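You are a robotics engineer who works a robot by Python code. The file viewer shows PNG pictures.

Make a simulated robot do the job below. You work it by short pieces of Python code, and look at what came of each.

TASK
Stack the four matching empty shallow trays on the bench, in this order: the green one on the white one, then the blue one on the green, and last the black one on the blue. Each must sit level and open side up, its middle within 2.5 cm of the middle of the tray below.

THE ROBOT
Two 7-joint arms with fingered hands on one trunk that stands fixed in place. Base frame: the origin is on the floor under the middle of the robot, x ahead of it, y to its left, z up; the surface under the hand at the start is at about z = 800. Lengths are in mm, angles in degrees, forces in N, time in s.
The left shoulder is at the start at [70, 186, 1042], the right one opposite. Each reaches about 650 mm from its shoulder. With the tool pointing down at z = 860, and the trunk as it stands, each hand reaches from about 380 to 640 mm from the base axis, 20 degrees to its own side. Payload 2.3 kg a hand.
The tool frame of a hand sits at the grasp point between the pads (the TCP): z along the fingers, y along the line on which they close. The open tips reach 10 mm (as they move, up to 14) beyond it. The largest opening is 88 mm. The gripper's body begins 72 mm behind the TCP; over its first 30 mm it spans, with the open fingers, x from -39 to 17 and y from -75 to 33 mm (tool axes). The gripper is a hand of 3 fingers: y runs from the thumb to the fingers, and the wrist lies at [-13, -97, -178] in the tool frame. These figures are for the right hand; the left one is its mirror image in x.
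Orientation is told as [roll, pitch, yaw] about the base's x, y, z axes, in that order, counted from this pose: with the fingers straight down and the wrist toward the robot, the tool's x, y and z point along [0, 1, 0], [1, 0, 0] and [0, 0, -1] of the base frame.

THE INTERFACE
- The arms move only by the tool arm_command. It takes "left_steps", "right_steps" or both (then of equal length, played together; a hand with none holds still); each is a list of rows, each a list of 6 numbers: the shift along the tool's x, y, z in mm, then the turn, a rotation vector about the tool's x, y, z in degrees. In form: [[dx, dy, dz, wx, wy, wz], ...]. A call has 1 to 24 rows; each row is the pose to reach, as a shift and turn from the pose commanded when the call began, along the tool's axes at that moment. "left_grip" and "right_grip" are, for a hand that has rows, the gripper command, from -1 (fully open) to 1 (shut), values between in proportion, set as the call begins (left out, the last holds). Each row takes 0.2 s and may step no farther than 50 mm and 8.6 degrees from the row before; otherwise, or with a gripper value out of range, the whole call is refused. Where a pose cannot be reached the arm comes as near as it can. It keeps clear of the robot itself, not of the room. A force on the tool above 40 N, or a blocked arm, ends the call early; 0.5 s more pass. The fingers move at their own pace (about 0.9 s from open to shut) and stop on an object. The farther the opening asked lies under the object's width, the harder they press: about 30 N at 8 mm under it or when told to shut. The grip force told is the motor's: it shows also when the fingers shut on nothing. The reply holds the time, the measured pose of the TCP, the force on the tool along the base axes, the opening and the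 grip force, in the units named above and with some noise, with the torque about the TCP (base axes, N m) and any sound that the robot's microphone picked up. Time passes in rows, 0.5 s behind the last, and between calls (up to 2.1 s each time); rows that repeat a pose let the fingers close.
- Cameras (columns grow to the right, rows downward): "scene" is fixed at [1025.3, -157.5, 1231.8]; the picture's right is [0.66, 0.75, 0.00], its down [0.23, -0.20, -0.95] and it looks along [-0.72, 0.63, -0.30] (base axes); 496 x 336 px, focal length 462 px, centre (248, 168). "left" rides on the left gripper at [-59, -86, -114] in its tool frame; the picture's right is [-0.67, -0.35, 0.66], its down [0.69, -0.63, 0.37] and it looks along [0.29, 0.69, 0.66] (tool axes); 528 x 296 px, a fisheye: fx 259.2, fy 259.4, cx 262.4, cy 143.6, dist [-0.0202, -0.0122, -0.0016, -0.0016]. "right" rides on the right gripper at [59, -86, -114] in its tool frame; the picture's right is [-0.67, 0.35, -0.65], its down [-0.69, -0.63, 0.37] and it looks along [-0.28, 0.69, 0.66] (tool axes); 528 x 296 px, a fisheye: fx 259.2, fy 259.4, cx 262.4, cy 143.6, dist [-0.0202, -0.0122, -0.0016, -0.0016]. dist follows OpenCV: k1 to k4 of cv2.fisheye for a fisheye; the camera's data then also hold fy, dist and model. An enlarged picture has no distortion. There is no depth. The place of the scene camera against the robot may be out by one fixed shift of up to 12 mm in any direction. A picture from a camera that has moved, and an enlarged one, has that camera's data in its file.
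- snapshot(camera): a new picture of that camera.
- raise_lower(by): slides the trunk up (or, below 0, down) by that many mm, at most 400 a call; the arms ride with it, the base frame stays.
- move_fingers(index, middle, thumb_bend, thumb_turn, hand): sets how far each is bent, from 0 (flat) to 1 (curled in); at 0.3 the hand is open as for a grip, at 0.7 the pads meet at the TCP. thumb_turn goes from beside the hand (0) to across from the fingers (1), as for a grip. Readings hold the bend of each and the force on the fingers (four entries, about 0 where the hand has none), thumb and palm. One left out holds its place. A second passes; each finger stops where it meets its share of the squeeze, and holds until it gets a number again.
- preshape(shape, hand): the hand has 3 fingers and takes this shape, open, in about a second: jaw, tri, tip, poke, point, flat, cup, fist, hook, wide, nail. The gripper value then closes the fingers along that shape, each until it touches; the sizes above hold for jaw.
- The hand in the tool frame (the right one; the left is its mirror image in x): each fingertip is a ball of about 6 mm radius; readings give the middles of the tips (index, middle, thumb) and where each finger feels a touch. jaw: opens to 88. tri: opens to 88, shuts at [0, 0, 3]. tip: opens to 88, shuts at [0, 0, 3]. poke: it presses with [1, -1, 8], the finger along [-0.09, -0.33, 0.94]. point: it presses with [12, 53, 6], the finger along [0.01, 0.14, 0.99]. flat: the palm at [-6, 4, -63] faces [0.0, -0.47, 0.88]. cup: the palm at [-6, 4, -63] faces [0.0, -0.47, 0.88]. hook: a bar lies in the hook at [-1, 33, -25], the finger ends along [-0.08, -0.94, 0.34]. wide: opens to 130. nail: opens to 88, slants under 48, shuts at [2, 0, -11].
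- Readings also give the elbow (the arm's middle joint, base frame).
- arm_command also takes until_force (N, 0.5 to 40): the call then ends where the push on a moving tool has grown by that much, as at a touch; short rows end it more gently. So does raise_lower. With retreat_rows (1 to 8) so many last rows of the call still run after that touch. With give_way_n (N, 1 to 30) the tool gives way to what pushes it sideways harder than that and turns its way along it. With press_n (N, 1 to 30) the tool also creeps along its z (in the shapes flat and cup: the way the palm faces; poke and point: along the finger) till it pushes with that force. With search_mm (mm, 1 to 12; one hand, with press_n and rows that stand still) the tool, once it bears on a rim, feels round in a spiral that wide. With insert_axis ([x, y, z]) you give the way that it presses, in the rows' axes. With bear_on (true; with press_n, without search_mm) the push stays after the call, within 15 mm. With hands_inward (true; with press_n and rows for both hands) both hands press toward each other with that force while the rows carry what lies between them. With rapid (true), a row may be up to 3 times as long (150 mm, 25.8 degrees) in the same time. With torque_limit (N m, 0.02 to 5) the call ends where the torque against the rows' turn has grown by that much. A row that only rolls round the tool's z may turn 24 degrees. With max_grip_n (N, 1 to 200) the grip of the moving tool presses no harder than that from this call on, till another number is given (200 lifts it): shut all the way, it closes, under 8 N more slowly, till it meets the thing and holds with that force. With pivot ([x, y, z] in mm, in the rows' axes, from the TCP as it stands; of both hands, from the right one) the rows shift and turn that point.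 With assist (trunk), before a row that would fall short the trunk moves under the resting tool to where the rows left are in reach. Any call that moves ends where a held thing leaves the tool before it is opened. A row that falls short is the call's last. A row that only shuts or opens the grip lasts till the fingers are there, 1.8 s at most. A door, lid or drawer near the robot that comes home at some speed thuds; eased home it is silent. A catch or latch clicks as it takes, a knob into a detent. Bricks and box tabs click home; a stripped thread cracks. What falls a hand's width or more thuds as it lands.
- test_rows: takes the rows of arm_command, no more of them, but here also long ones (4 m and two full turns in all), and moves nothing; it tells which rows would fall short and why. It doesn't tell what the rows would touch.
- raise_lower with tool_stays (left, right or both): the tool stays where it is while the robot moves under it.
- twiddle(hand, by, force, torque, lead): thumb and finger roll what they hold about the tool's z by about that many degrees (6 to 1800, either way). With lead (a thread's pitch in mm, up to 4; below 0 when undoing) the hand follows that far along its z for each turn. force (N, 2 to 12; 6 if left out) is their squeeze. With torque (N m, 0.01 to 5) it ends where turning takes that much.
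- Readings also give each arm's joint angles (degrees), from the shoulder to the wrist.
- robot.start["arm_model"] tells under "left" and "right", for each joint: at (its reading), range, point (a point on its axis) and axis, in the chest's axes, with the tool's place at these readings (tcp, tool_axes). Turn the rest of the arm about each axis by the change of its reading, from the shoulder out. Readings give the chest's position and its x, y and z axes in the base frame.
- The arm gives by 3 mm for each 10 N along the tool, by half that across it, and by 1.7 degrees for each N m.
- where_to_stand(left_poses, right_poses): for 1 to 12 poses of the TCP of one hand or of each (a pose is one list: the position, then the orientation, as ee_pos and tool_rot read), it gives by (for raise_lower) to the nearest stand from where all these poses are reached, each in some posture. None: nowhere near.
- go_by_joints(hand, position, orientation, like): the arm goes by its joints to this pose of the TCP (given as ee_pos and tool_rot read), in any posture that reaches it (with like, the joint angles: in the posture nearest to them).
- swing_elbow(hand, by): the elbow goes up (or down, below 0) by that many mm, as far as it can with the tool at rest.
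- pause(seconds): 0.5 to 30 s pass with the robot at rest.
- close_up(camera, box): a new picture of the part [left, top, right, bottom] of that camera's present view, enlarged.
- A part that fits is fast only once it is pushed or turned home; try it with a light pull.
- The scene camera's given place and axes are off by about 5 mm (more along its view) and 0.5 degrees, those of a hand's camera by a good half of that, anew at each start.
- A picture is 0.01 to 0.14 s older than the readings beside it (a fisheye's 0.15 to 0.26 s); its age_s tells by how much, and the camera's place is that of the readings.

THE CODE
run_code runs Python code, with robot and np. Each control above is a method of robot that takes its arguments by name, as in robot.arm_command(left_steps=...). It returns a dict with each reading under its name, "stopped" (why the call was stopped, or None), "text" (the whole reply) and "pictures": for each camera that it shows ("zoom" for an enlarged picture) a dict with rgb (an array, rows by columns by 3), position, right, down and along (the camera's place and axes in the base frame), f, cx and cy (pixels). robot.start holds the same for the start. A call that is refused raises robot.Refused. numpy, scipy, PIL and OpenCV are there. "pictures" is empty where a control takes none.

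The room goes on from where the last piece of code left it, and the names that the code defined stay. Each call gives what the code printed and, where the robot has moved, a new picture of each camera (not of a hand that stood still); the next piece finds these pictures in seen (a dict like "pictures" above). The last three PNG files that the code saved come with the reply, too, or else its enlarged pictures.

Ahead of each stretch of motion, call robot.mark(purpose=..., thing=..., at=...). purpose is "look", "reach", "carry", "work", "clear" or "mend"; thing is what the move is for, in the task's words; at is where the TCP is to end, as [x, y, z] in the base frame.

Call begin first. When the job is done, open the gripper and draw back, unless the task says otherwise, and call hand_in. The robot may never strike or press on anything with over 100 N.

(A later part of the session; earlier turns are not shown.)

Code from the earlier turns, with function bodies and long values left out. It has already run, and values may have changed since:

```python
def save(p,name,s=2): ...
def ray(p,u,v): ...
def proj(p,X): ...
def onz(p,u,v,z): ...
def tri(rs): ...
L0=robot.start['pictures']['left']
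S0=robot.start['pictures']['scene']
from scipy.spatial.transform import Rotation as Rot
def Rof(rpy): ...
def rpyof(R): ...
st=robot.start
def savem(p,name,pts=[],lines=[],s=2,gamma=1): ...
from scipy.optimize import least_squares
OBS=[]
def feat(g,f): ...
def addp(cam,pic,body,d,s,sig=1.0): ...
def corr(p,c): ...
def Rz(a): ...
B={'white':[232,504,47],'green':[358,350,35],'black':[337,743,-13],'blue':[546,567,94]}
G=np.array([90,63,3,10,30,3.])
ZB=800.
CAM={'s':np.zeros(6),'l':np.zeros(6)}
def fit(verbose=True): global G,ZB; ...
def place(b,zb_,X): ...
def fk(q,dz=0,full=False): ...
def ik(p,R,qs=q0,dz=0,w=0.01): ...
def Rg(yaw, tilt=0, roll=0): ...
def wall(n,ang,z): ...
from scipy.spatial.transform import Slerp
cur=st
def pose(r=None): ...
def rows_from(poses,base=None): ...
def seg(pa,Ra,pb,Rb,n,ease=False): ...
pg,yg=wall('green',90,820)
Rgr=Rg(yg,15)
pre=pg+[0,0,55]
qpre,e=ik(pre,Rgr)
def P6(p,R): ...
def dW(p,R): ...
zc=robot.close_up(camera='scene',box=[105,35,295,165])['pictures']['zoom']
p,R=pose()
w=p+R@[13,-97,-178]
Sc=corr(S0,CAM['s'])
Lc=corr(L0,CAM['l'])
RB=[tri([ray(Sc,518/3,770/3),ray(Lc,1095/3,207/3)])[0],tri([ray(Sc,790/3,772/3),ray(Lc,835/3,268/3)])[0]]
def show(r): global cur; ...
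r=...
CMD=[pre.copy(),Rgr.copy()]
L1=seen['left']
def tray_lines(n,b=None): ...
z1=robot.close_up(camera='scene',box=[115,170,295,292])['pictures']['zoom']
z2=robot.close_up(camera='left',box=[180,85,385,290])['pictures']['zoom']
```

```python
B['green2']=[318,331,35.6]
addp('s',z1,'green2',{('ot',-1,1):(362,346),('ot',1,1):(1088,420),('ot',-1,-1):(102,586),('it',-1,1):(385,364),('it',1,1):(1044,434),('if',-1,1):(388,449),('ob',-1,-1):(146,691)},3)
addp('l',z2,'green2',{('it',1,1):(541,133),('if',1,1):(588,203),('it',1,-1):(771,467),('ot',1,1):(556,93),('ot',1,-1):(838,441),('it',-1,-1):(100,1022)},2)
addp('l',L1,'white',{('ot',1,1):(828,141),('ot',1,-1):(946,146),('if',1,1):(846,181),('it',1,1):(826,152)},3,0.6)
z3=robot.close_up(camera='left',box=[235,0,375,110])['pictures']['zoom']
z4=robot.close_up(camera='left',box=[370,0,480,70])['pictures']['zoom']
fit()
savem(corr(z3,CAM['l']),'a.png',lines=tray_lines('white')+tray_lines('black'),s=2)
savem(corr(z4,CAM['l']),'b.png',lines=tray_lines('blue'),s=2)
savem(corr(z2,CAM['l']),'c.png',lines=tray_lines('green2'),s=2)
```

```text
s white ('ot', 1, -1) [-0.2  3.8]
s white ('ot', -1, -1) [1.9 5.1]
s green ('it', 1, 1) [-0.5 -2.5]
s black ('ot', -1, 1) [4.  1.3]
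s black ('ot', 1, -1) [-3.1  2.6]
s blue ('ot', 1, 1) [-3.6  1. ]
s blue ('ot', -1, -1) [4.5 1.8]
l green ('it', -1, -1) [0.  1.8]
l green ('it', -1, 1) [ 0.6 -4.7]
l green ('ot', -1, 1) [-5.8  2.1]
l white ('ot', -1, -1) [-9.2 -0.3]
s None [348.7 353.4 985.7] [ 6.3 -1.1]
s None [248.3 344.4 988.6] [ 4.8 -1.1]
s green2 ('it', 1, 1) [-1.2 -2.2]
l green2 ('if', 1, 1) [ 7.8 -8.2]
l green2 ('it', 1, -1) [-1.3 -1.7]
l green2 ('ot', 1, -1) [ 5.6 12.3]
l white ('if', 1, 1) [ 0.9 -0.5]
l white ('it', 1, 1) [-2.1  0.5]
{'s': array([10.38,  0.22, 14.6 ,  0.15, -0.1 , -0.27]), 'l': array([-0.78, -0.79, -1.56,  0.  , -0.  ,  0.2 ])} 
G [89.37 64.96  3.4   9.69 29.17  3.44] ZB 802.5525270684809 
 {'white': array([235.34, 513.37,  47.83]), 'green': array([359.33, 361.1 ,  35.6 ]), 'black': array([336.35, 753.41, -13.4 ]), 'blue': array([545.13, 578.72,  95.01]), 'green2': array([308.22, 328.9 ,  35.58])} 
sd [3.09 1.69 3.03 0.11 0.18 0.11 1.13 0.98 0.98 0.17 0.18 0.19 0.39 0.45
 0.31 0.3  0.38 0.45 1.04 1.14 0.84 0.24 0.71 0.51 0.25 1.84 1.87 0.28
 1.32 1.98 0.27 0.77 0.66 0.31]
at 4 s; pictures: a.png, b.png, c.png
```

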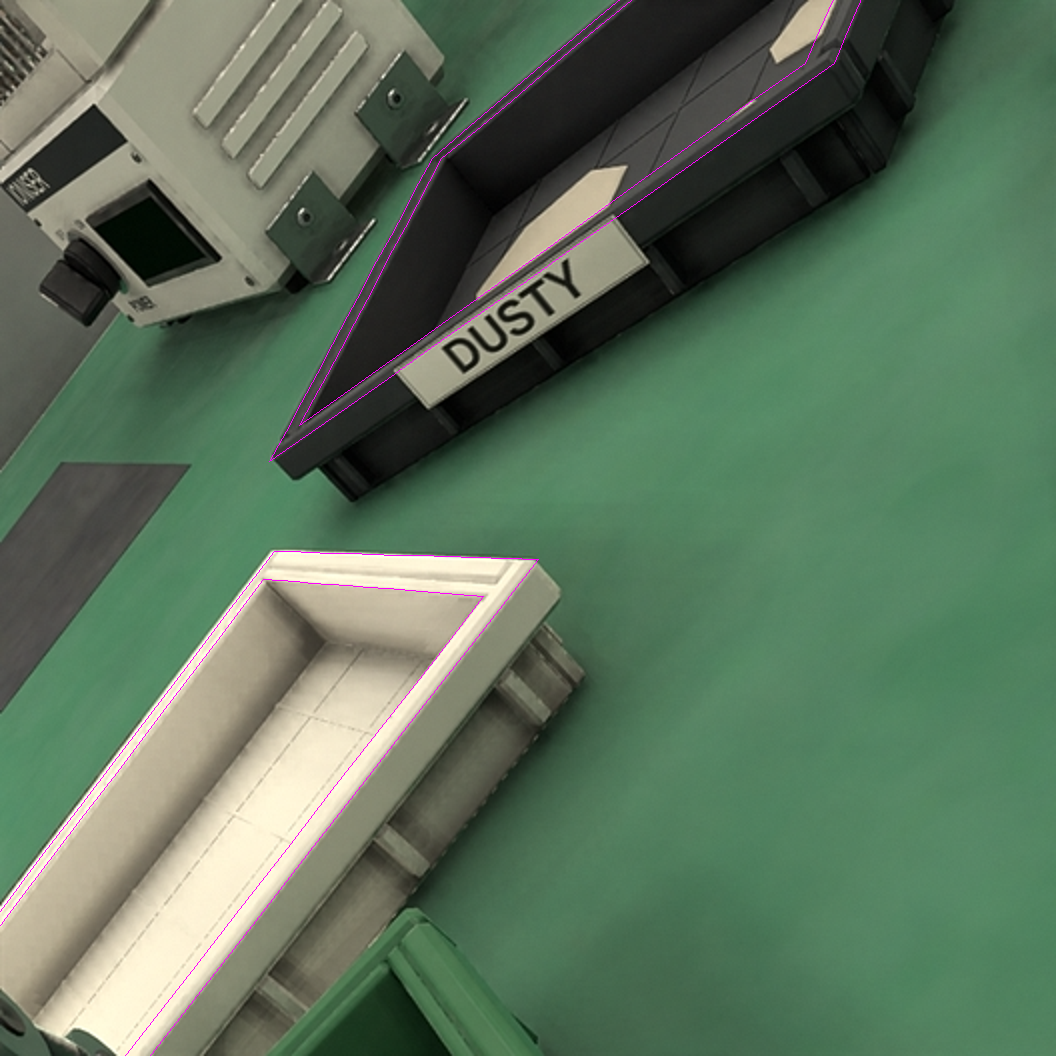

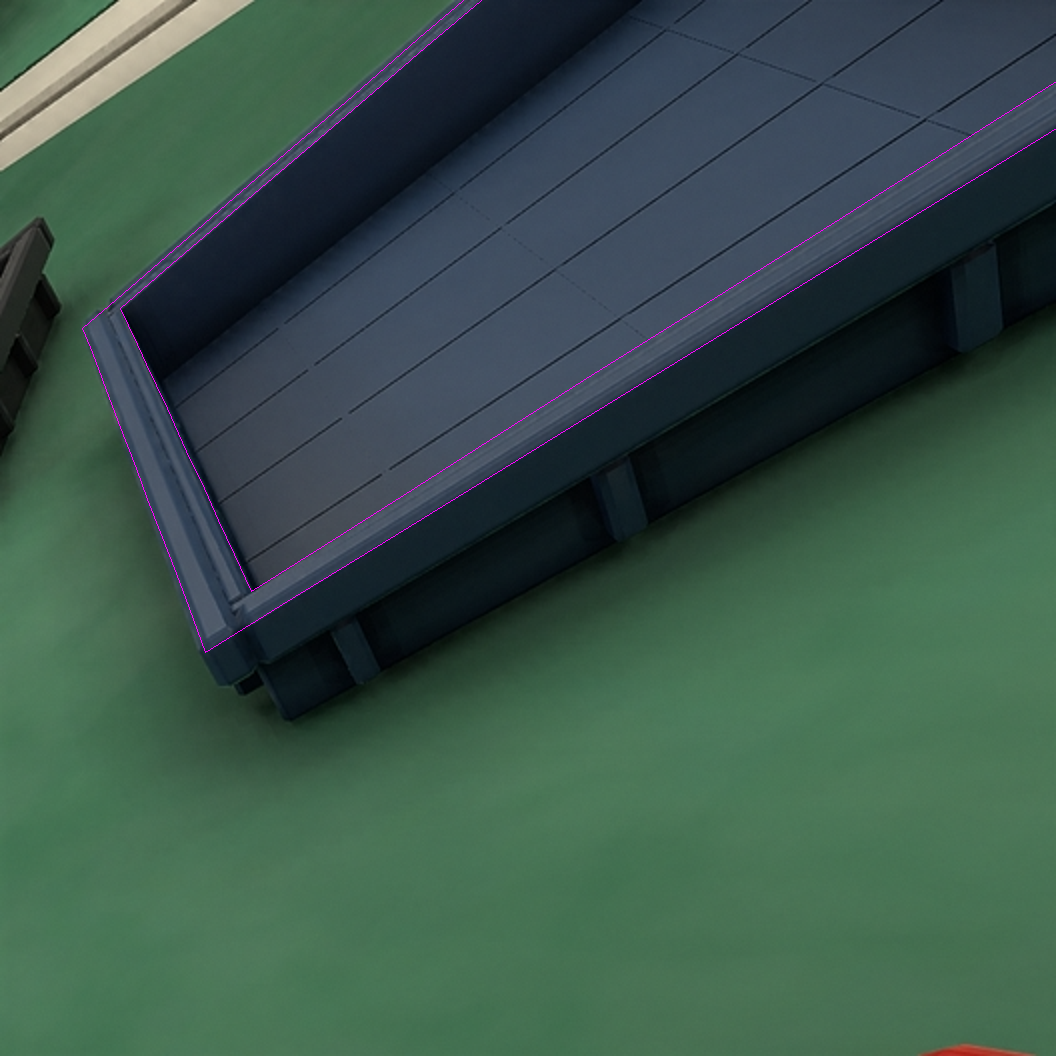

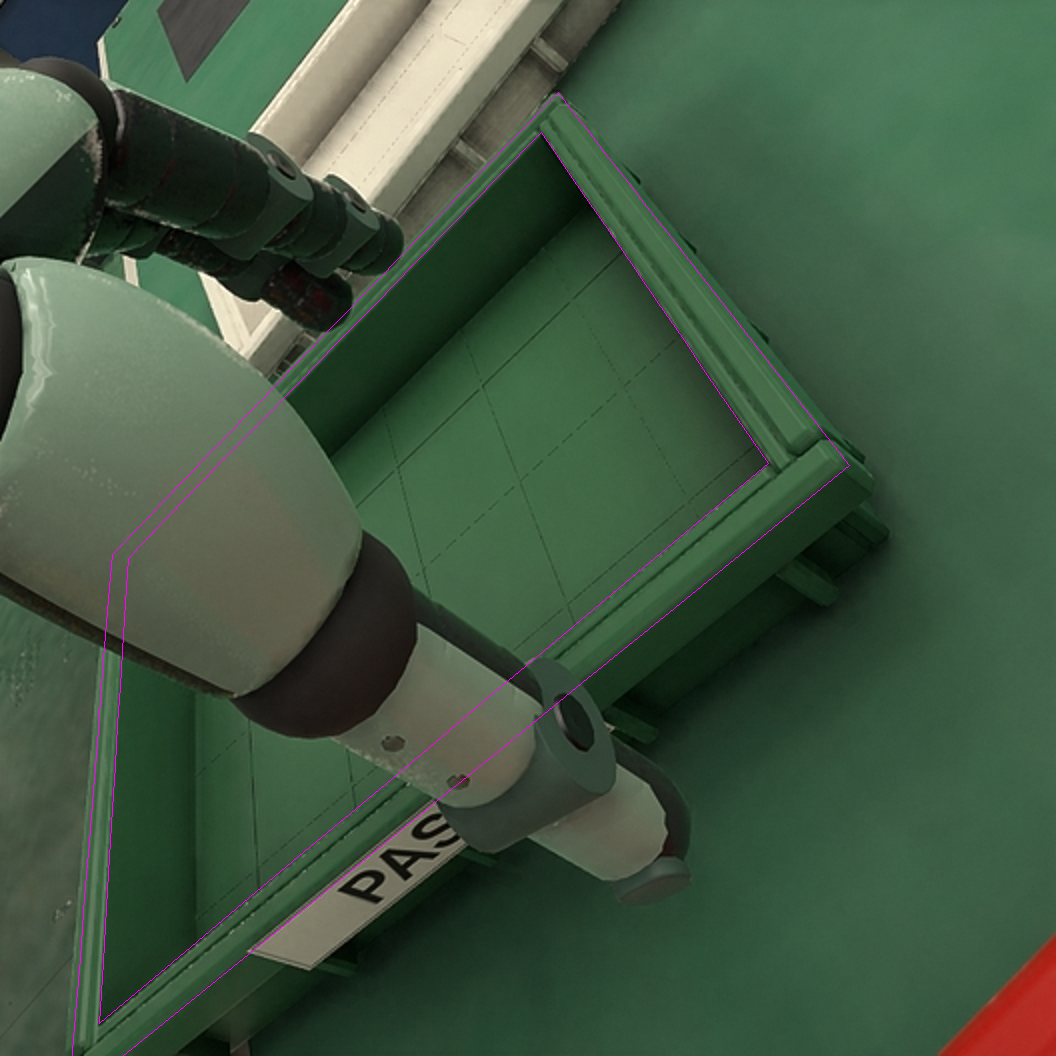

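```python
def move(poses,grip=None,**kw):
    global CMD
    a=dict(left_steps=rows_from(poses)); 
    if grip is not None: a['left_grip']=float(grip)
    r=robot.arm_command(**a,**kw)
    if r['stopped'] is None: CMD=[poses[-1][0].copy(),poses[-1][1].copy()]
    else: CMD=list(pose(r))
    show(r); return r
def gval(gap): return 1-2*gap/88
def tips(r=None):
    r=r or cur; p,R=pose(r); return np.array([p+R@np.array(t) for t in r['left_fingertips']])
def local(n,X):
    b=B[n]; z=ZB if len(b)==3 else b[3]
    return (np.array(X)-[b[0],b[1],z])@Rz(b[2])
pg=place(B['green2'],ZB,np.array([9,-68,20.5])); Rgr=Rg(B['green2'][2]+90,15)
p0=CMD[0]
fr=[(0.15,0.03),(0.45,0.1),(0.78,0.22),(0.95,0.38),(1,0.58),(1,0.8),(1,0.94),(1,1)]
ps=[(np.r_[p0[:2]+(pg-p0)[:2]*a,p0[2]+(pg-p0)[2]*b],Rgr) for a,b in fr]
t=robot.test_rows(left_steps=rows_from(ps))['text'];print(pg,t)
if 'every row' in t:
    robot.mark(purpose='reach',thing='green tray',at=list(map(float,pg)))
    r=move(ps,gval(28)); print(local('green2',tips()))
```

```text
[355.1 278.8 823.1] every row is in reach
left fingertips at the last pose, as now bent (base frame): [[331.0, 321.0, 834.0], [319.0, 314.0, 833.0], [383.0, 240.0, 809.0]]
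t 5.7 stop None
  ee_pos [355.2, 278.2, 822.3]
  tool_rot [-0.1, -15.1, 125.6]
  wrist_force [-0.8, -0.2, 0.0]
  torque [-0.01, -0.02, 0.0]
  finger_gap 27.9
  gripper_force 0.1
  bend [0.57, 0.57, 0.58, 1.0]
  finger forces [0.0, 0.0, 0.0, 0.1, 0.1, 0.1]
  fingertips [[-4.7, 20.3, 3.8], [9.3, 19.6, 3.3], [0.3, -20.4, 2.4]]
  joint angles [118.1, -15.3, -11.2, 83.8, -22.6, -71.6, 143.0]
  elbow [278.2, 131.3, 1123.8]
  | left joints allow a turn about the tool's z of: [30.0, -80.0]
  | chest position: [6.4, 1.4, 1043.5]
[[ 13.4 -48.   21.4]
 [ -0.6 -48.8  21.7]
 [  8.4 -87.6  12.1]]
at 6 s; pictures: scene, left
```

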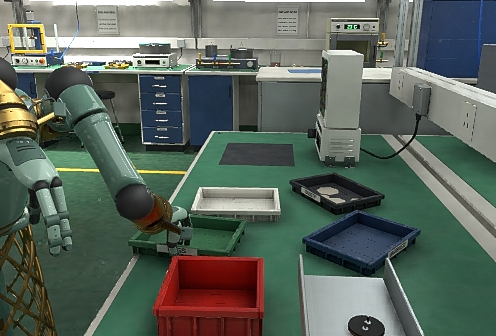

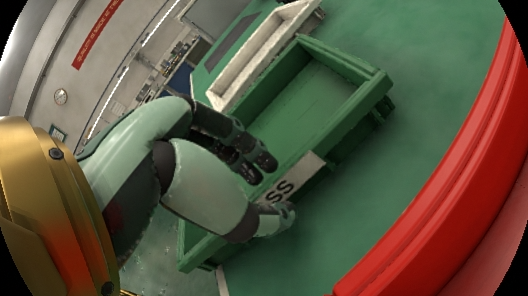

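```python
z2=robot.close_up(camera='left',box=[165,20,415,290])['pictures']['zoom']
savem(corr(z2,CAM['l']),'c.png',pts=tips(),lines=tray_lines('green2'),s=2)
z1=robot.close_up(camera='scene',box=[110,180,250,275])['pictures']['zoom']
savem(corr(z1,CAM['s']),'a.png',pts=tips(),s=2)
```

```text
at 6 s; pictures: c.png, a.png
```

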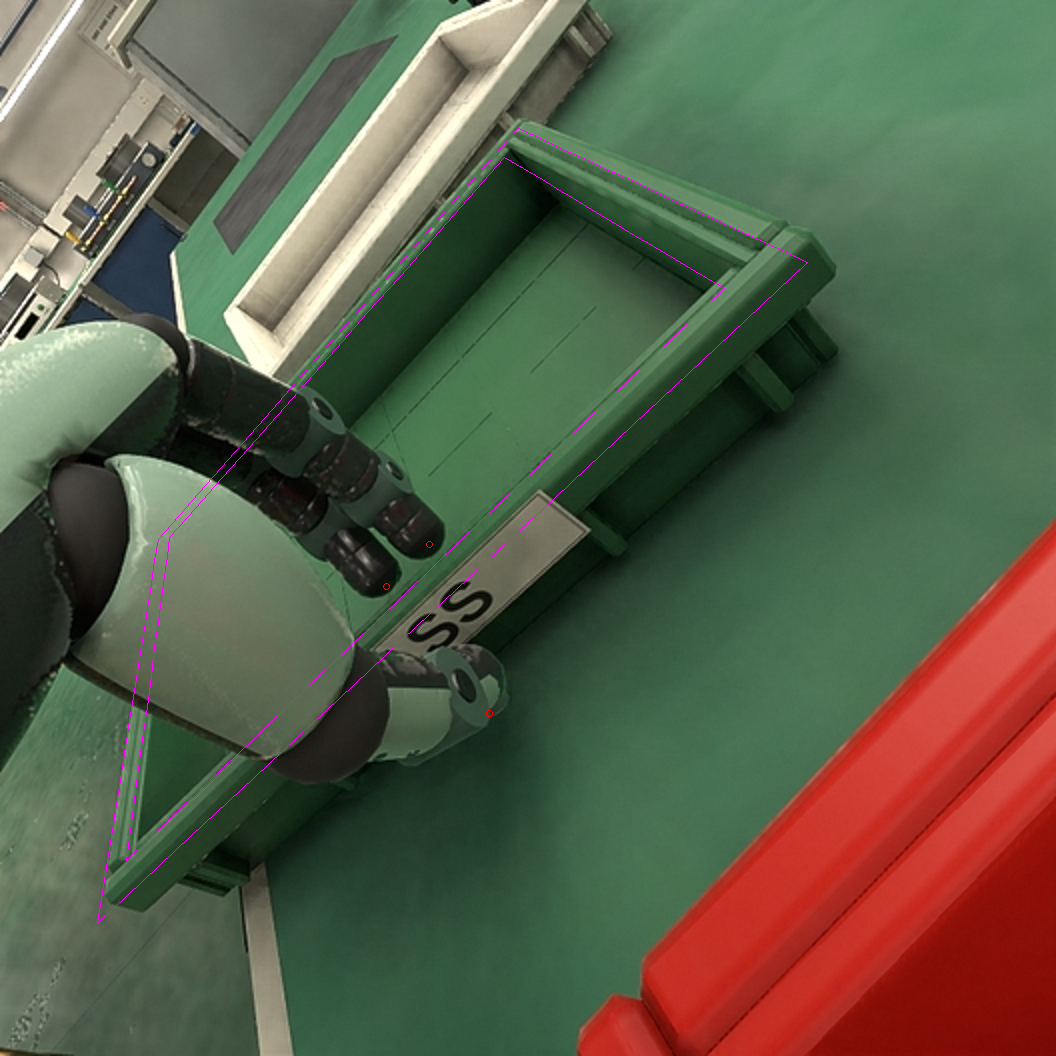

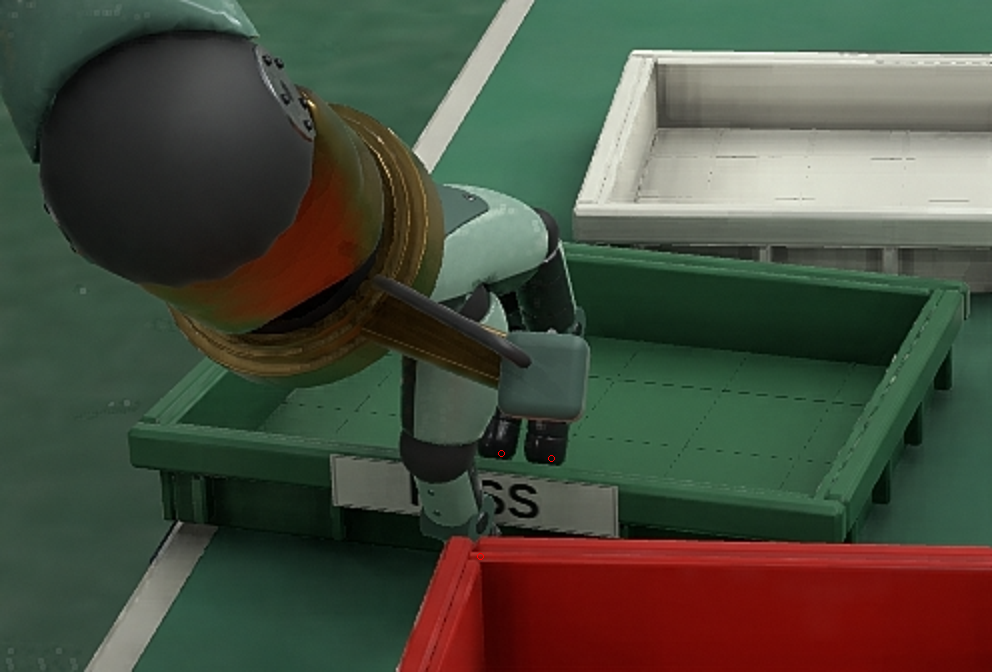

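```python
p,R=pose(); print(R.T@(z2['position']-p), R.T@z2['along'], z2['f'],z2['cx'],z2['cy'],z2['age_s'])
z2b=robot.close_up(camera='left',box=[165,20,415,290])['pictures']['zoom']
print(z2b['position']-z2['position'], np.abs(z2b['rgb'].astype(float)-z2['rgb']).mean())
addp('l',z2b,'green2',{('it',1,1):(511,151),('if',1,1):(556,202),('it',1,-1):(731,268),('it',-1,-1):(133,843),('ob',1,-1):(836,353)},2,1.5)
addp('l',z2b,'white',{('if',1,1):(467,67),('it',1,1):(441,36),('it',-1,1):(234,310),('ob',1,-1):(610,35)},2)
T=tips()
for t,uv in zip(T[:2],[(417,532),(373,570)]): OBS.append(('l',z2b,None,t,np.array(uv)/2,3))
fit()
savem(corr(z2b,CAM['l']),'c.png',pts=tips(),lines=tray_lines('green2')+tray_lines('white'),s=2)
print(local('green2',tips()))
```

```text
[ -59.2  -84.3 -117.2] [0.3 0.7 0.7] 384.9 198.4 234.9 0.221
[0. 0. 0.] 8.007521952479339
s white ('ot', 1, -1) [-0.5  4.2]
s white ('ot', -1, -1) [1.7 5.3]
s green ('it', 1, 1) [-0.8 -2.2]
s black ('ot', -1, 1) [3.9 1.5]
s black ('ot', 1, -1) [-3.1  3.1]
s blue ('ot', 1, 1) [-3.6  1.3]
s blue ('ot', -1, -1) [4.3 2.1]
l green ('it', -1, 1) [ 0.7 -5.7]
l green ('ot', -1, 1) [-5.3  1.7]
l white ('ot', -1, -1) [-8.8 -0.4]
s None [348.7 353.4 985.7] [ 5.2 -2.9]
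s green2 ('it', 1, 1) [-1.3 -2.2]
l green2 ('it', 1, 1) [ 0.4 -2.6]
l green2 ('if', 1, 1) [  7.7 -10.9]
l green2 ('it', 1, -1) [ 0.1 -9.4]
l green2 ('ot', 1, 1) [ 1.2 -3.2]
l green2 ('ot', 1, -1) [7.9 3.7]
l white ('if', 1, 1) [ 1.3 -1.1]
l white ('it', 1, 1) [-1.5 -0. ]
l green2 ('it', 1, 1) [-3.2  0. ]
l green2 ('it', 1, -1) [-2.3  0.7]
l green2 ('it', -1, -1) [-4.1  6.1]
l green2 ('ob', 1, -1) [0.5 2.8]
l white ('if', 1, 1) [0.4 3. ]
l white ('it', 1, 1) [-2.6  1. ]
l None [347.  297.7 823.9] [4.4 2.9]
l None [336.1 288.9 824.2] [4.9 5.6]
{'s': array([ 7.84, -0.01, 17.01,  0.1 ,  0.07, -0.23]), 'l': array([ 0.34,  1.67,  0.53,  0.3 , -0.11,  0.26])} 
G [88.97 64.38  3.73  9.78 28.68  3.35] ZB 802.7630457181207 
 {'white': array([236.9 , 513.02,  47.6 ]), 'green': array([359.54, 361.42,  35.43]), 'black': array([338.44, 751.85, -13.67]), 'blue': array([545.59, 577.63,  94.92]), 'green2': array([309.1 , 329.49,  35.85])} 
sd [2.93 1.71 2.9  0.11 0.17 0.11 0.99 0.98 0.8  0.17 0.16 0.15 0.34 0.39
 0.25 0.29 0.37 0.45 0.97 0.95 0.77 0.23 0.57 0.5  0.24 1.7  1.86 0.27
 1.22 1.9  0.26 0.6  0.56 0.3 ]
[[ 12.1 -48.   21.2]
 [ -1.9 -48.7  21.4]
 [  7.  -87.6  11.9]]
at 6 s; pictures: c.png
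```

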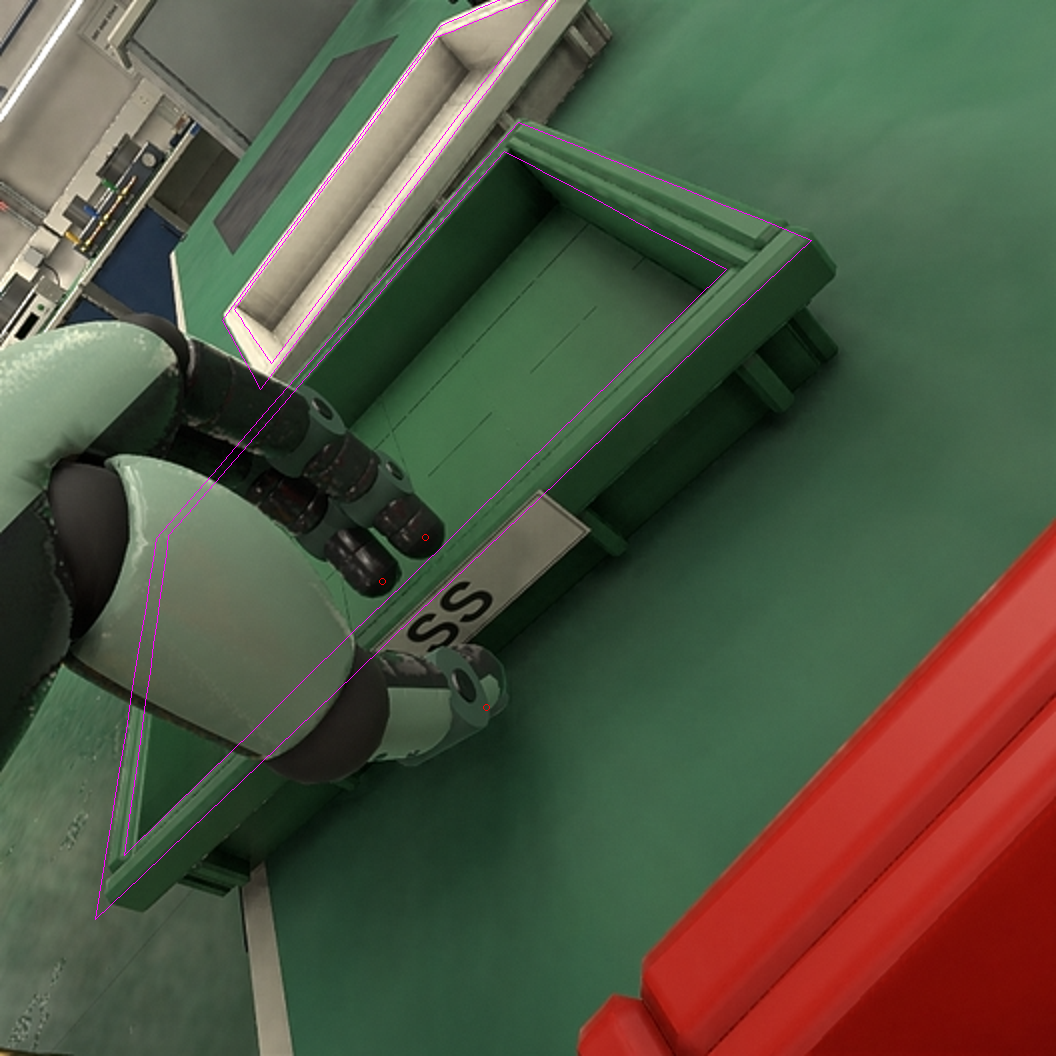

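```python
p1=CMD[0]+[0,0,-3.5]
r=move([(CMD[0]+[0,0,-2],Rgr),(p1,Rgr),(p1,Rgr),(p1,Rgr)],1.0); print(local('green2',tips()))
z2=robot.close_up(camera='left',box=[165,20,415,290])['pictures']['zoom']
p,R=pose(); print(R.T@(z2['position']-p))
savem(corr(z2,CAM['l']),'c.png',pts=tips(),lines=tray_lines('green2'),s=2)
z1=robot.close_up(camera='scene',box=[110,180,250,275])['pictures']['zoom']
savem(corr(z1,CAM['s']),'a.png',pts=tips(),lines=tray_lines('green2'),s=2)
```

```text
t 6.9 stop None
  ee_pos [353.8, 278.5, 820.1]
  tool_rot [-0.1, -15.1, 125.6]
  wrist_force [-0.1, -0.4, 0.5]
  torque [0.06, 0.0, -0.03]
  finger_gap 4.8
  gripper_force 15.8
  bend [0.66, 0.68, 0.66, 1.0]
  finger forces [0.0, 1.8, 0.1, 0.1, 1.2, 0.0]
  fingertips [[-4.3, 8.8, 4.0], [8.8, 7.5, 4.0], [0.2, -10.9, 3.2]]
  joint angles [117.3, -15.3, -11.3, 83.6, -22.6, -71.1, 143.3]
  elbow [277.3, 130.4, 1122.3]
  | left_mean force: [-0.25, 0.44, 0.28]
  | left_touch: [-, [9.1, 3.7, 2.8], [0.5, -6.8, -0.3]]
  | right_mean force: [-0.14, -0.06, -0.09]
  | left joints allow a turn about the tool's z of: [30.0, -80.0]
  | chest position: [6.2, 1.5, 1043.5]
[[ 10.7 -58.   15.8]
 [ -2.4 -59.2  15.4]
 [  6.1 -77.2  11.4]]
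[ -59.4  -86.2 -114.7]
at 7 s; pictures: scene, left, c.png, a.png
```

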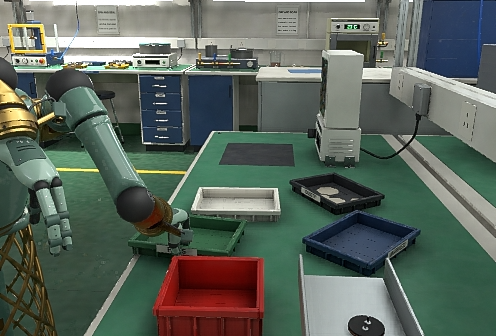

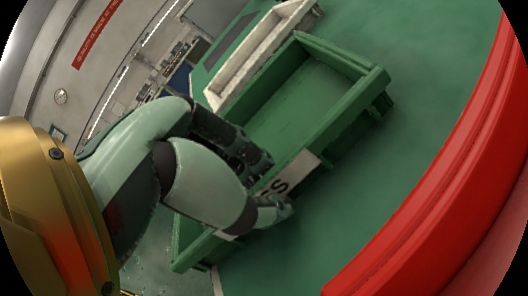

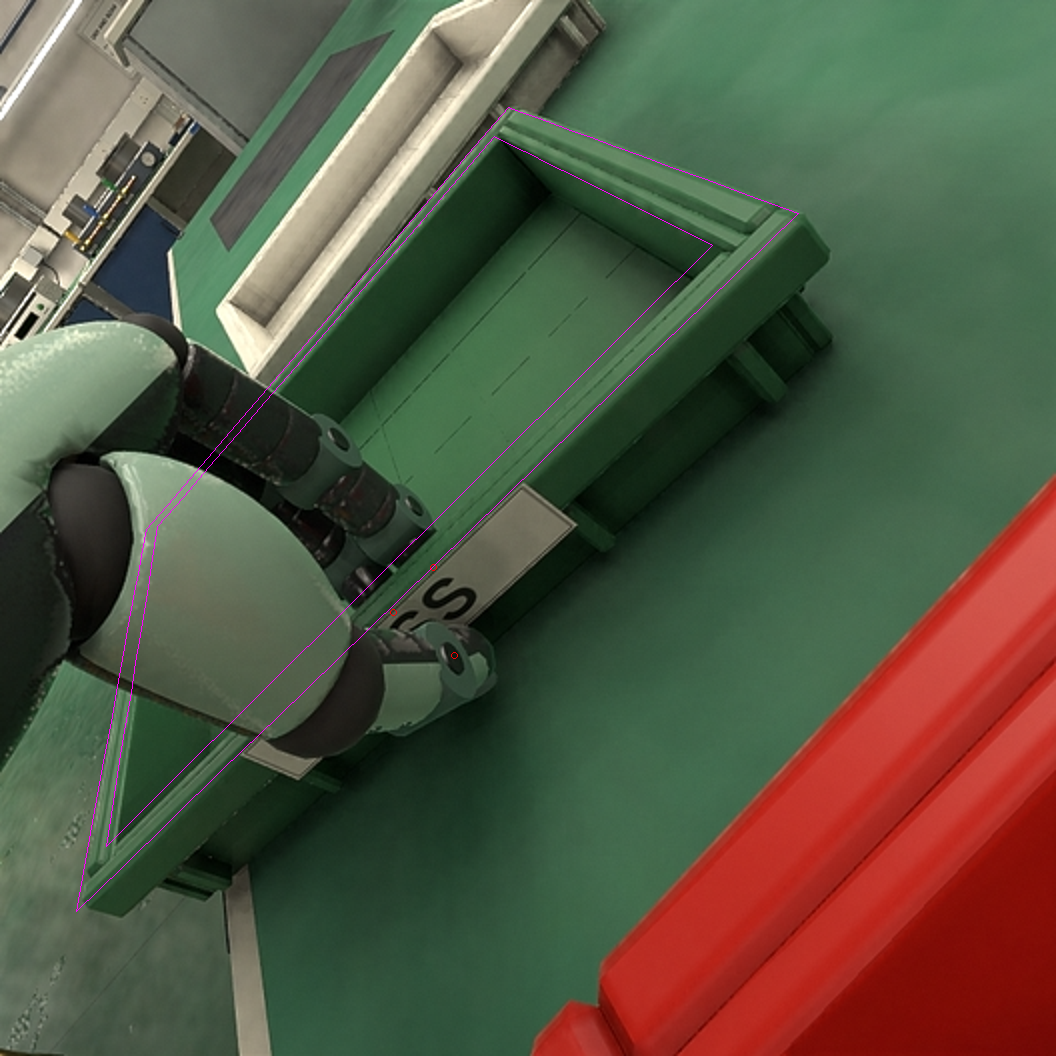

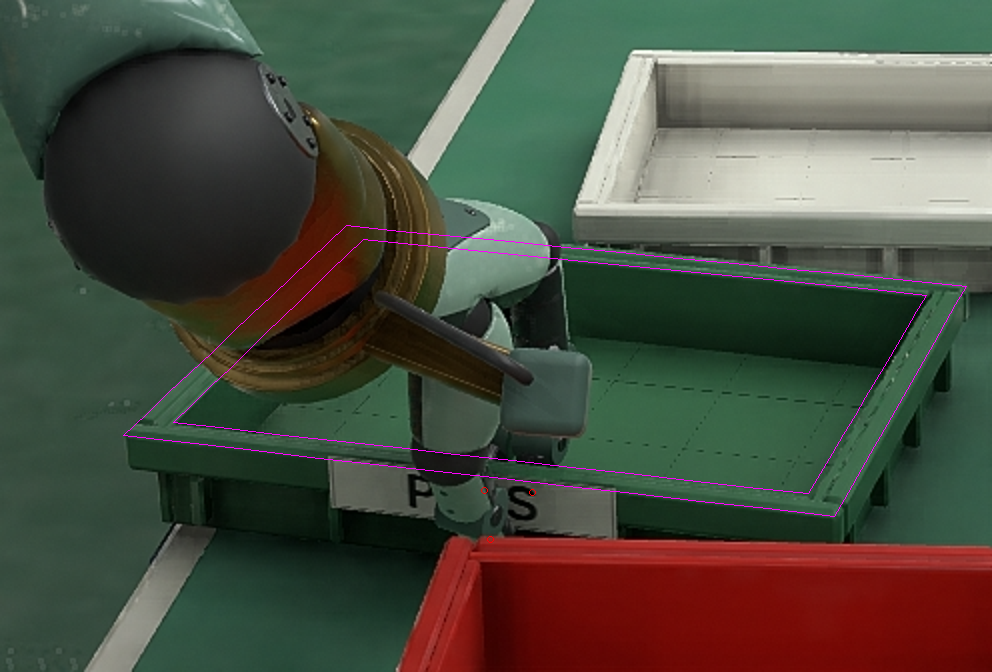

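```python
pw,yw=wall('white',90,850)
robot.mark(purpose='carry',thing='green tray',at=list(map(float,pw)))
p1=CMD[0].copy()
r=move([(p1+[0,0,z],Rgr) for z in (0,3,10,22,36,46,50)])
z2=robot.close_up(camera='left',box=[165,20,415,290])['pictures']['zoom']
p,R=pose(); print(R.T@(z2['position']-p))
bb=np.r_[B['green2'][:3],ZB+50,0,0]
savem(corr(z2,CAM['l']),'c.png',pts=tips(),lines=tray_lines('green2',bb),s=2)
z1=robot.close_up(camera='scene',box=[110,160,260,262])['pictures']['zoom']
savem(corr(z1,CAM['s']),'a.png',pts=tips(),lines=tray_lines('green2',bb),s=2)
```

```text
t 8.7 stop None
  ee_pos [354.4, 278.9, 869.0]
  tool_rot [0.0, -14.8, 125.6]
  wrist_force [0.3, -0.1, -1.9]
  torque [-0.11, -0.04, 0.01]
  finger_gap 3.2
  gripper_force 29.7
  bend [0.71, 0.71, 0.66, 1.0]
  finger forces [17.9, 10.0, 0.0, 0.1, 29.0, 0.0]
  fingertips [[-4.7, 4.3, 3.4], [8.7, 4.8, 2.4], [-1.3, -5.5, 0.5]]
  joint angles [127.0, -14.7, -9.7, 86.9, -23.7, -75.8, 139.8]
  elbow [259.8, 130.4, 1158.1]
  | left_touch: [[-5.2, 1.5, 0.0], [8.5, 1.9, 0.8], [-0.5, -3.1, 1.2]]
  | left joints allow a turn about the tool's z of: [30.0, -80.0]
  | chest position: [6.6, 1.7, 1044.0]
[ -58.2  -86.  -114.3]
at 9 s; pictures: scene, left, c.png, a.png
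```

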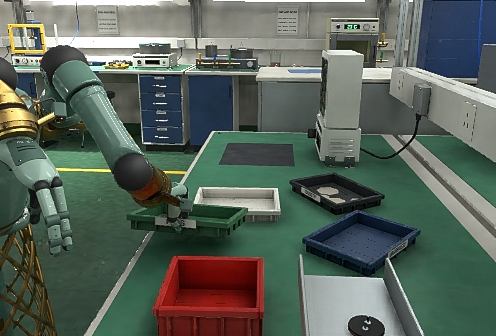

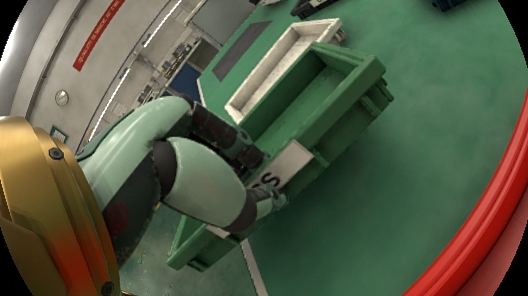

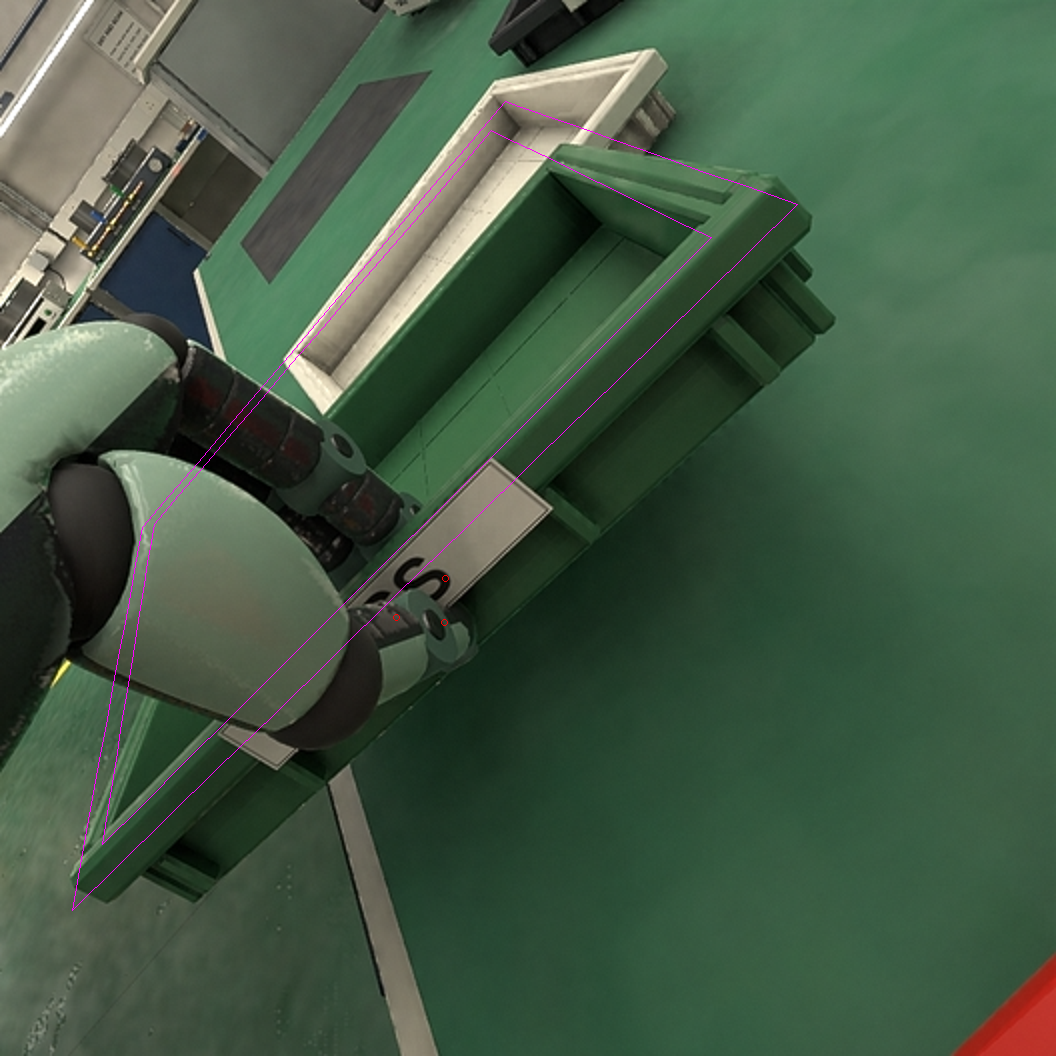

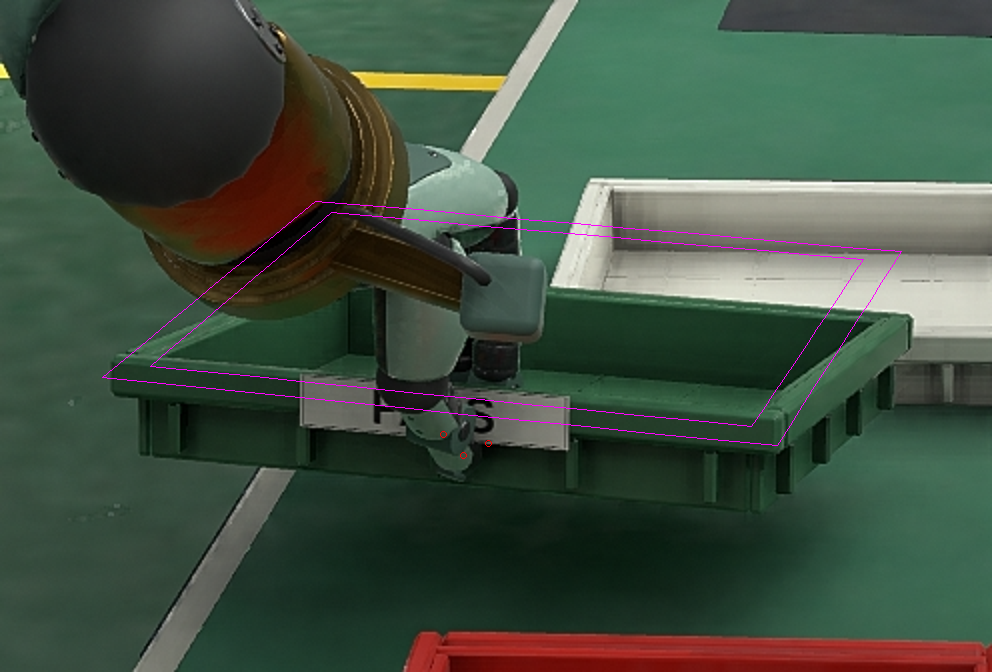

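```python
def camM(p): return np.array([p['right'],p['down'],p['along']]).T
MOUNT=[]
def addmount(pic,r):
    p,R=pose(r); MOUNT.append((R.T@(pic['position']-p),R.T@camM(pic)))
addmount(L0,st); addmount(z2,cur)
MOUNT.append((Rof([-0.2,-15.0,125.5]).T@(L1['position']-[399.6,308.5,873.9]),Rof([-0.2,-15.0,125.5]).T@camM(L1)))
MOUNT.append((Rof([-0.1,-15.1,125.6]).T@(z2b['position']-[355.2,278.2,822.3]),Rof([-0.1,-15.1,125.6]).T@camM(z2b)))
Mm=Rot.from_matrix([m[1] for m in MOUNT]).mean().as_matrix()
with np.printoptions(precision=2):
    for a,b in MOUNT: print(a,np.degrees(Rot.from_matrix(Mm.T@b).as_rotvec()))
print(seen['left']['position']-z2['position'])
def fixcam(pic,p,R):
    q=dict(pic); q['position']=p+R@np.array([-59,-86,-114.3]); q['right'],q['down'],q['along']=(R@Mm).T; return q
def fit1(obs,b0,verbose=True,prior=None):
    def res(x,det=False):
        r=[]
        for pic,d,s,sig in obs:
            for f,uv in d.items():
                e=proj(pic,place(x,ZB,feat(G,f)))-np.array(uv)/s
                if det: print('   ',f,e)
                r+=list(e/sig/(2 if f[0]=='ot' else 1))
        if prior is not None: r+=list((x-b0)/prior)
        return np.array(r)
    s=least_squares(res,np.array(b0,float),loss='soft_l1')
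    if verbose: res(s.x,True)
    return s.x
hc=corr(fixcam(z2,*pose()),CAM['l']); sc=corr(z1,CAM['s'])
oh=(hc,{('it',1,1):(549,166),('if',1,1):(603,224),('ot',1,1):(565,143),('ob',1,-1):(832,322),('ot',1,-1):(774,177),('ob',-1,-1):(196,901),('ot',-1,-1):(71,878)},2,1.5)
os_=(sc,{('ob',-1,-1):(139,455),('ob',1,-1):(762,511),('ot',-1,-1):(112,356),('ot',1,-1):(779,412),('ot',1,1):(911,316),('if',-1,1):(349,353),('it',1,1):(874,322)},2,1.0)
b0=np.r_[B['green2'][:3],840,-10,0]
print(fit1([oh],b0)); print(fit1([os_],b0)); bh=fit1([oh,os_],b0); print(bh)
savem(hc,'c.png',pts=tips(),lines=tray_lines('green2',bh),s=2)
```

```text
[ -60.    -87.6  -114.89] [ 0.17 -0.1  -0.09]
[ -58.16  -86.02 -114.27] [-0.02  0.01  0.03]
[ -57.37  -86.09 -116.46] [-0.12  0.09  0.01]
[ -59.24  -84.35 -117.22] [-0.03 -0.01  0.05]
[0. 0. 0.]
    ('it', 1, 1) [-0.   1.3]
    ('if', 1, 1) [ 0. -1.]
    ('ot', 1, 1) [ 0.4 -0.3]
    ('ob', 1, -1) [ 0.2 -0.2]
    ('ot', 1, -1) [-0.4  0.6]
    ('ob', -1, -1) [-0.4 -0.7]
    ('ot', -1, -1) [0.6 3.6]
[314.4 328.3  34.1 842.5 -11.3  -1.7]
    ('ob', -1, -1) [ 0.6 -1. ]
    ('ob', 1, -1) [-0.3 -0.1]
    ('ot', -1, -1) [-0.7  2.1]
    ('ot', 1, -1) [-0.1  2.6]
    ('ot', 1, 1) [0.8 1. ]
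    ('if', -1, 1) [-0.7  0.5]
    ('it', 1, 1) [ 0.4 -0.8]
[314.7 327.2  34.6 844.8 -11.4  -1.4]
    ('it', 1, 1) [-2.   0.9]
    ('if', 1, 1) [-2.  -1.2]
    ('ot', 1, 1) [-1.6 -0.6]
    ('ob', 1, -1) [-0.7 -1.4]
    ('ot', 1, -1) [-0.8 -1.2]
    ('ob', -1, -1) [-3.6  0.3]
    ('ot', -1, -1) [-3.4  4.6]
    ('ob', -1, -1) [ 1.2 -0.2]
    ('ob', 1, -1) [-0.7  2. ]
    ('ot', -1, -1) [-0.1  3.1]
    ('ot', 1, -1) [-0.5  4.9]
    ('ot', 1, 1) [1.4 2. ]
    ('if', -1, 1) [0.4 0.6]
    ('it', 1, 1) [1.  0.2]
[314.3 327.7  34.4 844.  -11.1  -1.3]
at 9 s; pictures: c.png
```

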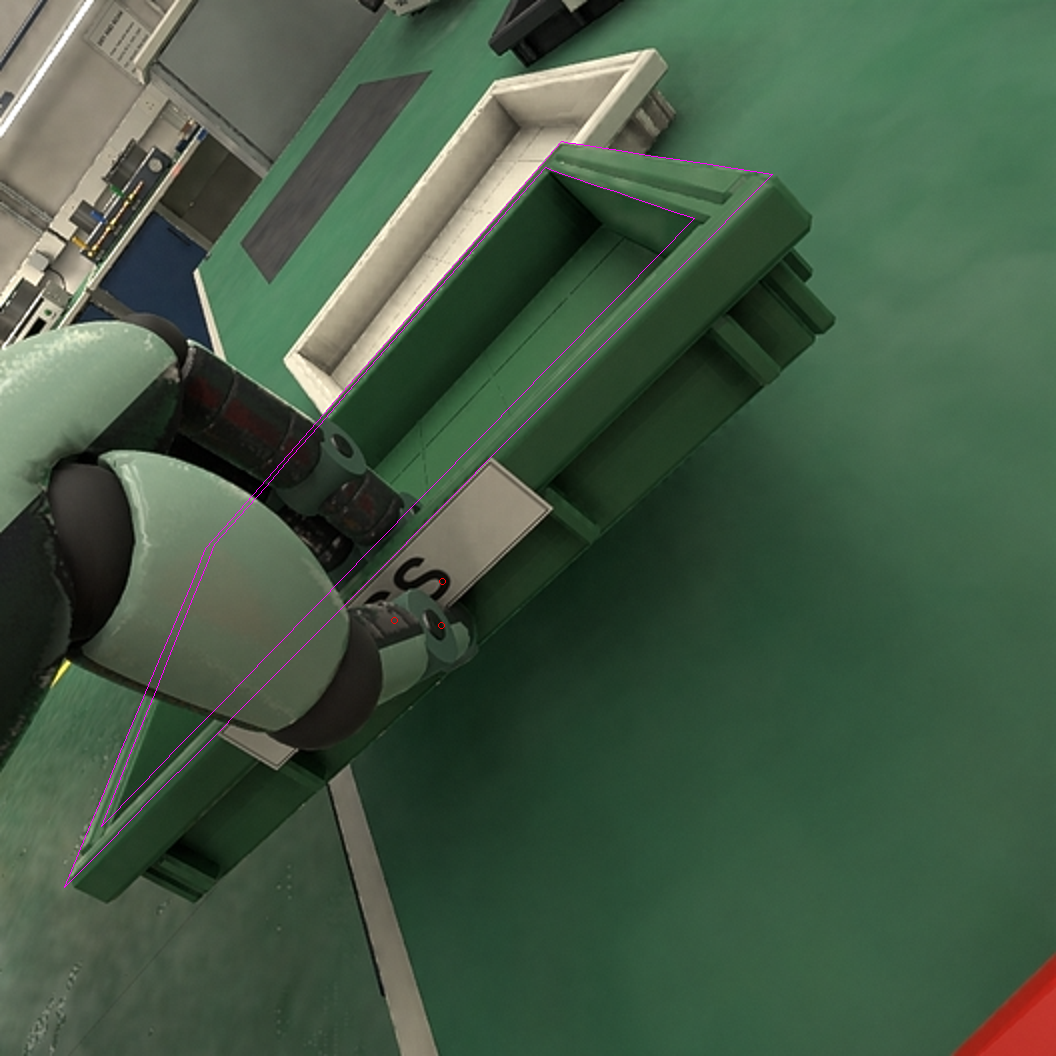

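```python
def bT(b):
    if len(b)==3: return np.array([b[0],b[1],ZB]),Rz(b[2])
    return np.array([b[0],b[1],b[3]]),Rz(b[2])@Rot.from_euler('xy',b[4:6],degrees=True).as_matrix()
def Tb(t,Rt):
    e=Rot.from_matrix(Rt).as_euler('xyz',degrees=True); return np.array([t[0],t[1],e[2],t[2],e[0],e[1]])
def inhand(b,pr=None):
    p,R=pr or pose(); t,Rt=bT(b); return R.T@(t-p),R.T@Rt
def hand_for(b,ih):
    t,Rt=bT(b); R=Rt@ih[1].T; return t-R@ih[0],R
def tray_at(p,R,ih): return Tb(p+R@ih[0],R@ih[1])
def corners(b,k='ob'): return np.array([place(b,ZB,feat(G,(k,su,sv))) for su,sv in [(-1,-1),(1,-1),(1,1),(-1,1)]])
IH=inhand(bh)
tgt=np.r_[B['white'][:3],ZB+30+13,0,0]
pt,Rt=hand_for(tgt,IH); print(pt,rpyof(Rt))
p0,Ra=CMD; sl=Slerp([0,1],Rot.from_matrix([Ra,Rt])); n=12; ps=[]
sm=lambda t:(lambda u:u*u*(3-2*u))(min(max(t,0),1))
for i in range(1,n+1):
    t=i/n; a=sm((t-0.04)/0.9)
    p=p0+(pt-p0)*a; p[2]+=22*np.sin(np.pi*t)**1.0
    ps.append((p,sl(sm(t/0.6)).as_matrix()))
for p,R in ps:
    b=tray_at(p,R,IH); print(p,b,corners(b)[:,2].min().round())
t=robot.test_rows(left_steps=rows_from(ps))['text'];print(t)
if 'every row' in t:
    r=move(ps)
    z2=robot.close_up(camera='left',box=[165,20,415,290])['pictures']['zoom']
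    z1=robot.close_up(camera='scene',box=[175,155,295,236])['pictures']['zoom']
    hc=corr(fixcam(z2,*pose()),CAM['l']); sc=corr(z1,CAM['s']); bb=tray_at(*pose(),IH); print(bb)
    savem(hc,'c.png',lines=tray_lines('green2',bb)+tray_lines('white'),s=2)
    savem(sc,'a.png',lines=tray_lines('green2',bb)+tray_lines('white'),s=2)
```

```text
[290.2 472.7 858.1] [  1.2 -26.  138.5]
[354.7 280.1 875.2] [313.7 328.7  35.  851.  -10.4  -1.2] 837.0
[351.6 289.3 879.9] [308.7 336.9  36.8 857.4  -8.9  -0.9] 845.0
[346.1 305.6 883.5] [300.6 351.8  39.3 863.3  -6.9  -0.5] 854.0
[338.9 327.2 885.7] [290.6 371.6  42.  868.1  -4.6  -0.2] 862.0
[330.5 352.3 886.4] [279.8 394.9  44.6 871.3  -2.5  -0.1] 868.0
[321.6 379.  885.6] [269.1 420.1  46.6 872.4  -0.8  -0. ] 871.0
[312.7 405.5 883.3] [259.4 445.8  47.6 871.   -0.   -0. ] 871.0
[304.5 429.9 879.6] [251.2 470.2  47.6 867.4   0.    0. ] 867.0
[297.6 450.4 874.9] [244.4 490.8  47.6 862.6   0.    0. ] 863.0
[292.7 465.2 869.5] [239.4 505.5  47.6 857.2   0.    0. ] 857.0
[290.3 472.3 863.8] [237.  512.6  47.6 851.5   0.    0. ] 851.0
[290.2 472.7 858.1] [236.9 513.   47.6 845.8   0.    0. ] 846.0
every row is in reach
left fingertips at the last pose, as now bent (base frame): [[290.0, 480.0, 857.0], [281.0, 470.0, 858.0], [294.0, 470.0, 854.0]]
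t 12.2 stop None
  ee_pos [289.2, 472.3, 856.4]
  tool_rot [1.3, -26.0, 138.4]
  wrist_force [0.5, 0.8, -0.8]
  torque [-0.05, -0.08, 0.02]
  finger_gap 2.4
  gripper_force 30.1
  bend [0.71, 0.71, 0.66, 1.0]
  finger forces [18.1, 9.7, 0.0, 0.0, 29.1, 0.0]
  fingertips [[-4.7, 4.3, 3.4], [8.7, 4.8, 2.4], [-0.7, -5.5, 0.1]]
  joint angles [113.1, 10.9, -30.4, 74.8, -34.7, -72.3, 130.6]
  elbow [279.5, 242.0, 1108.7]
  | left_touch: [[-4.8, 0.3, 0.8], [8.3, 2.3, 1.4], [-0.4, -3.6, 0.2]]
  | left joints allow a turn about the tool's z of: [220.0, -40.0]
  | chest position: [6.4, 2.7, 1044.0]
[236.  512.7  47.5 844.2   0.    0.1]
at 12 s; pictures: scene, left, c.png, a.png
```

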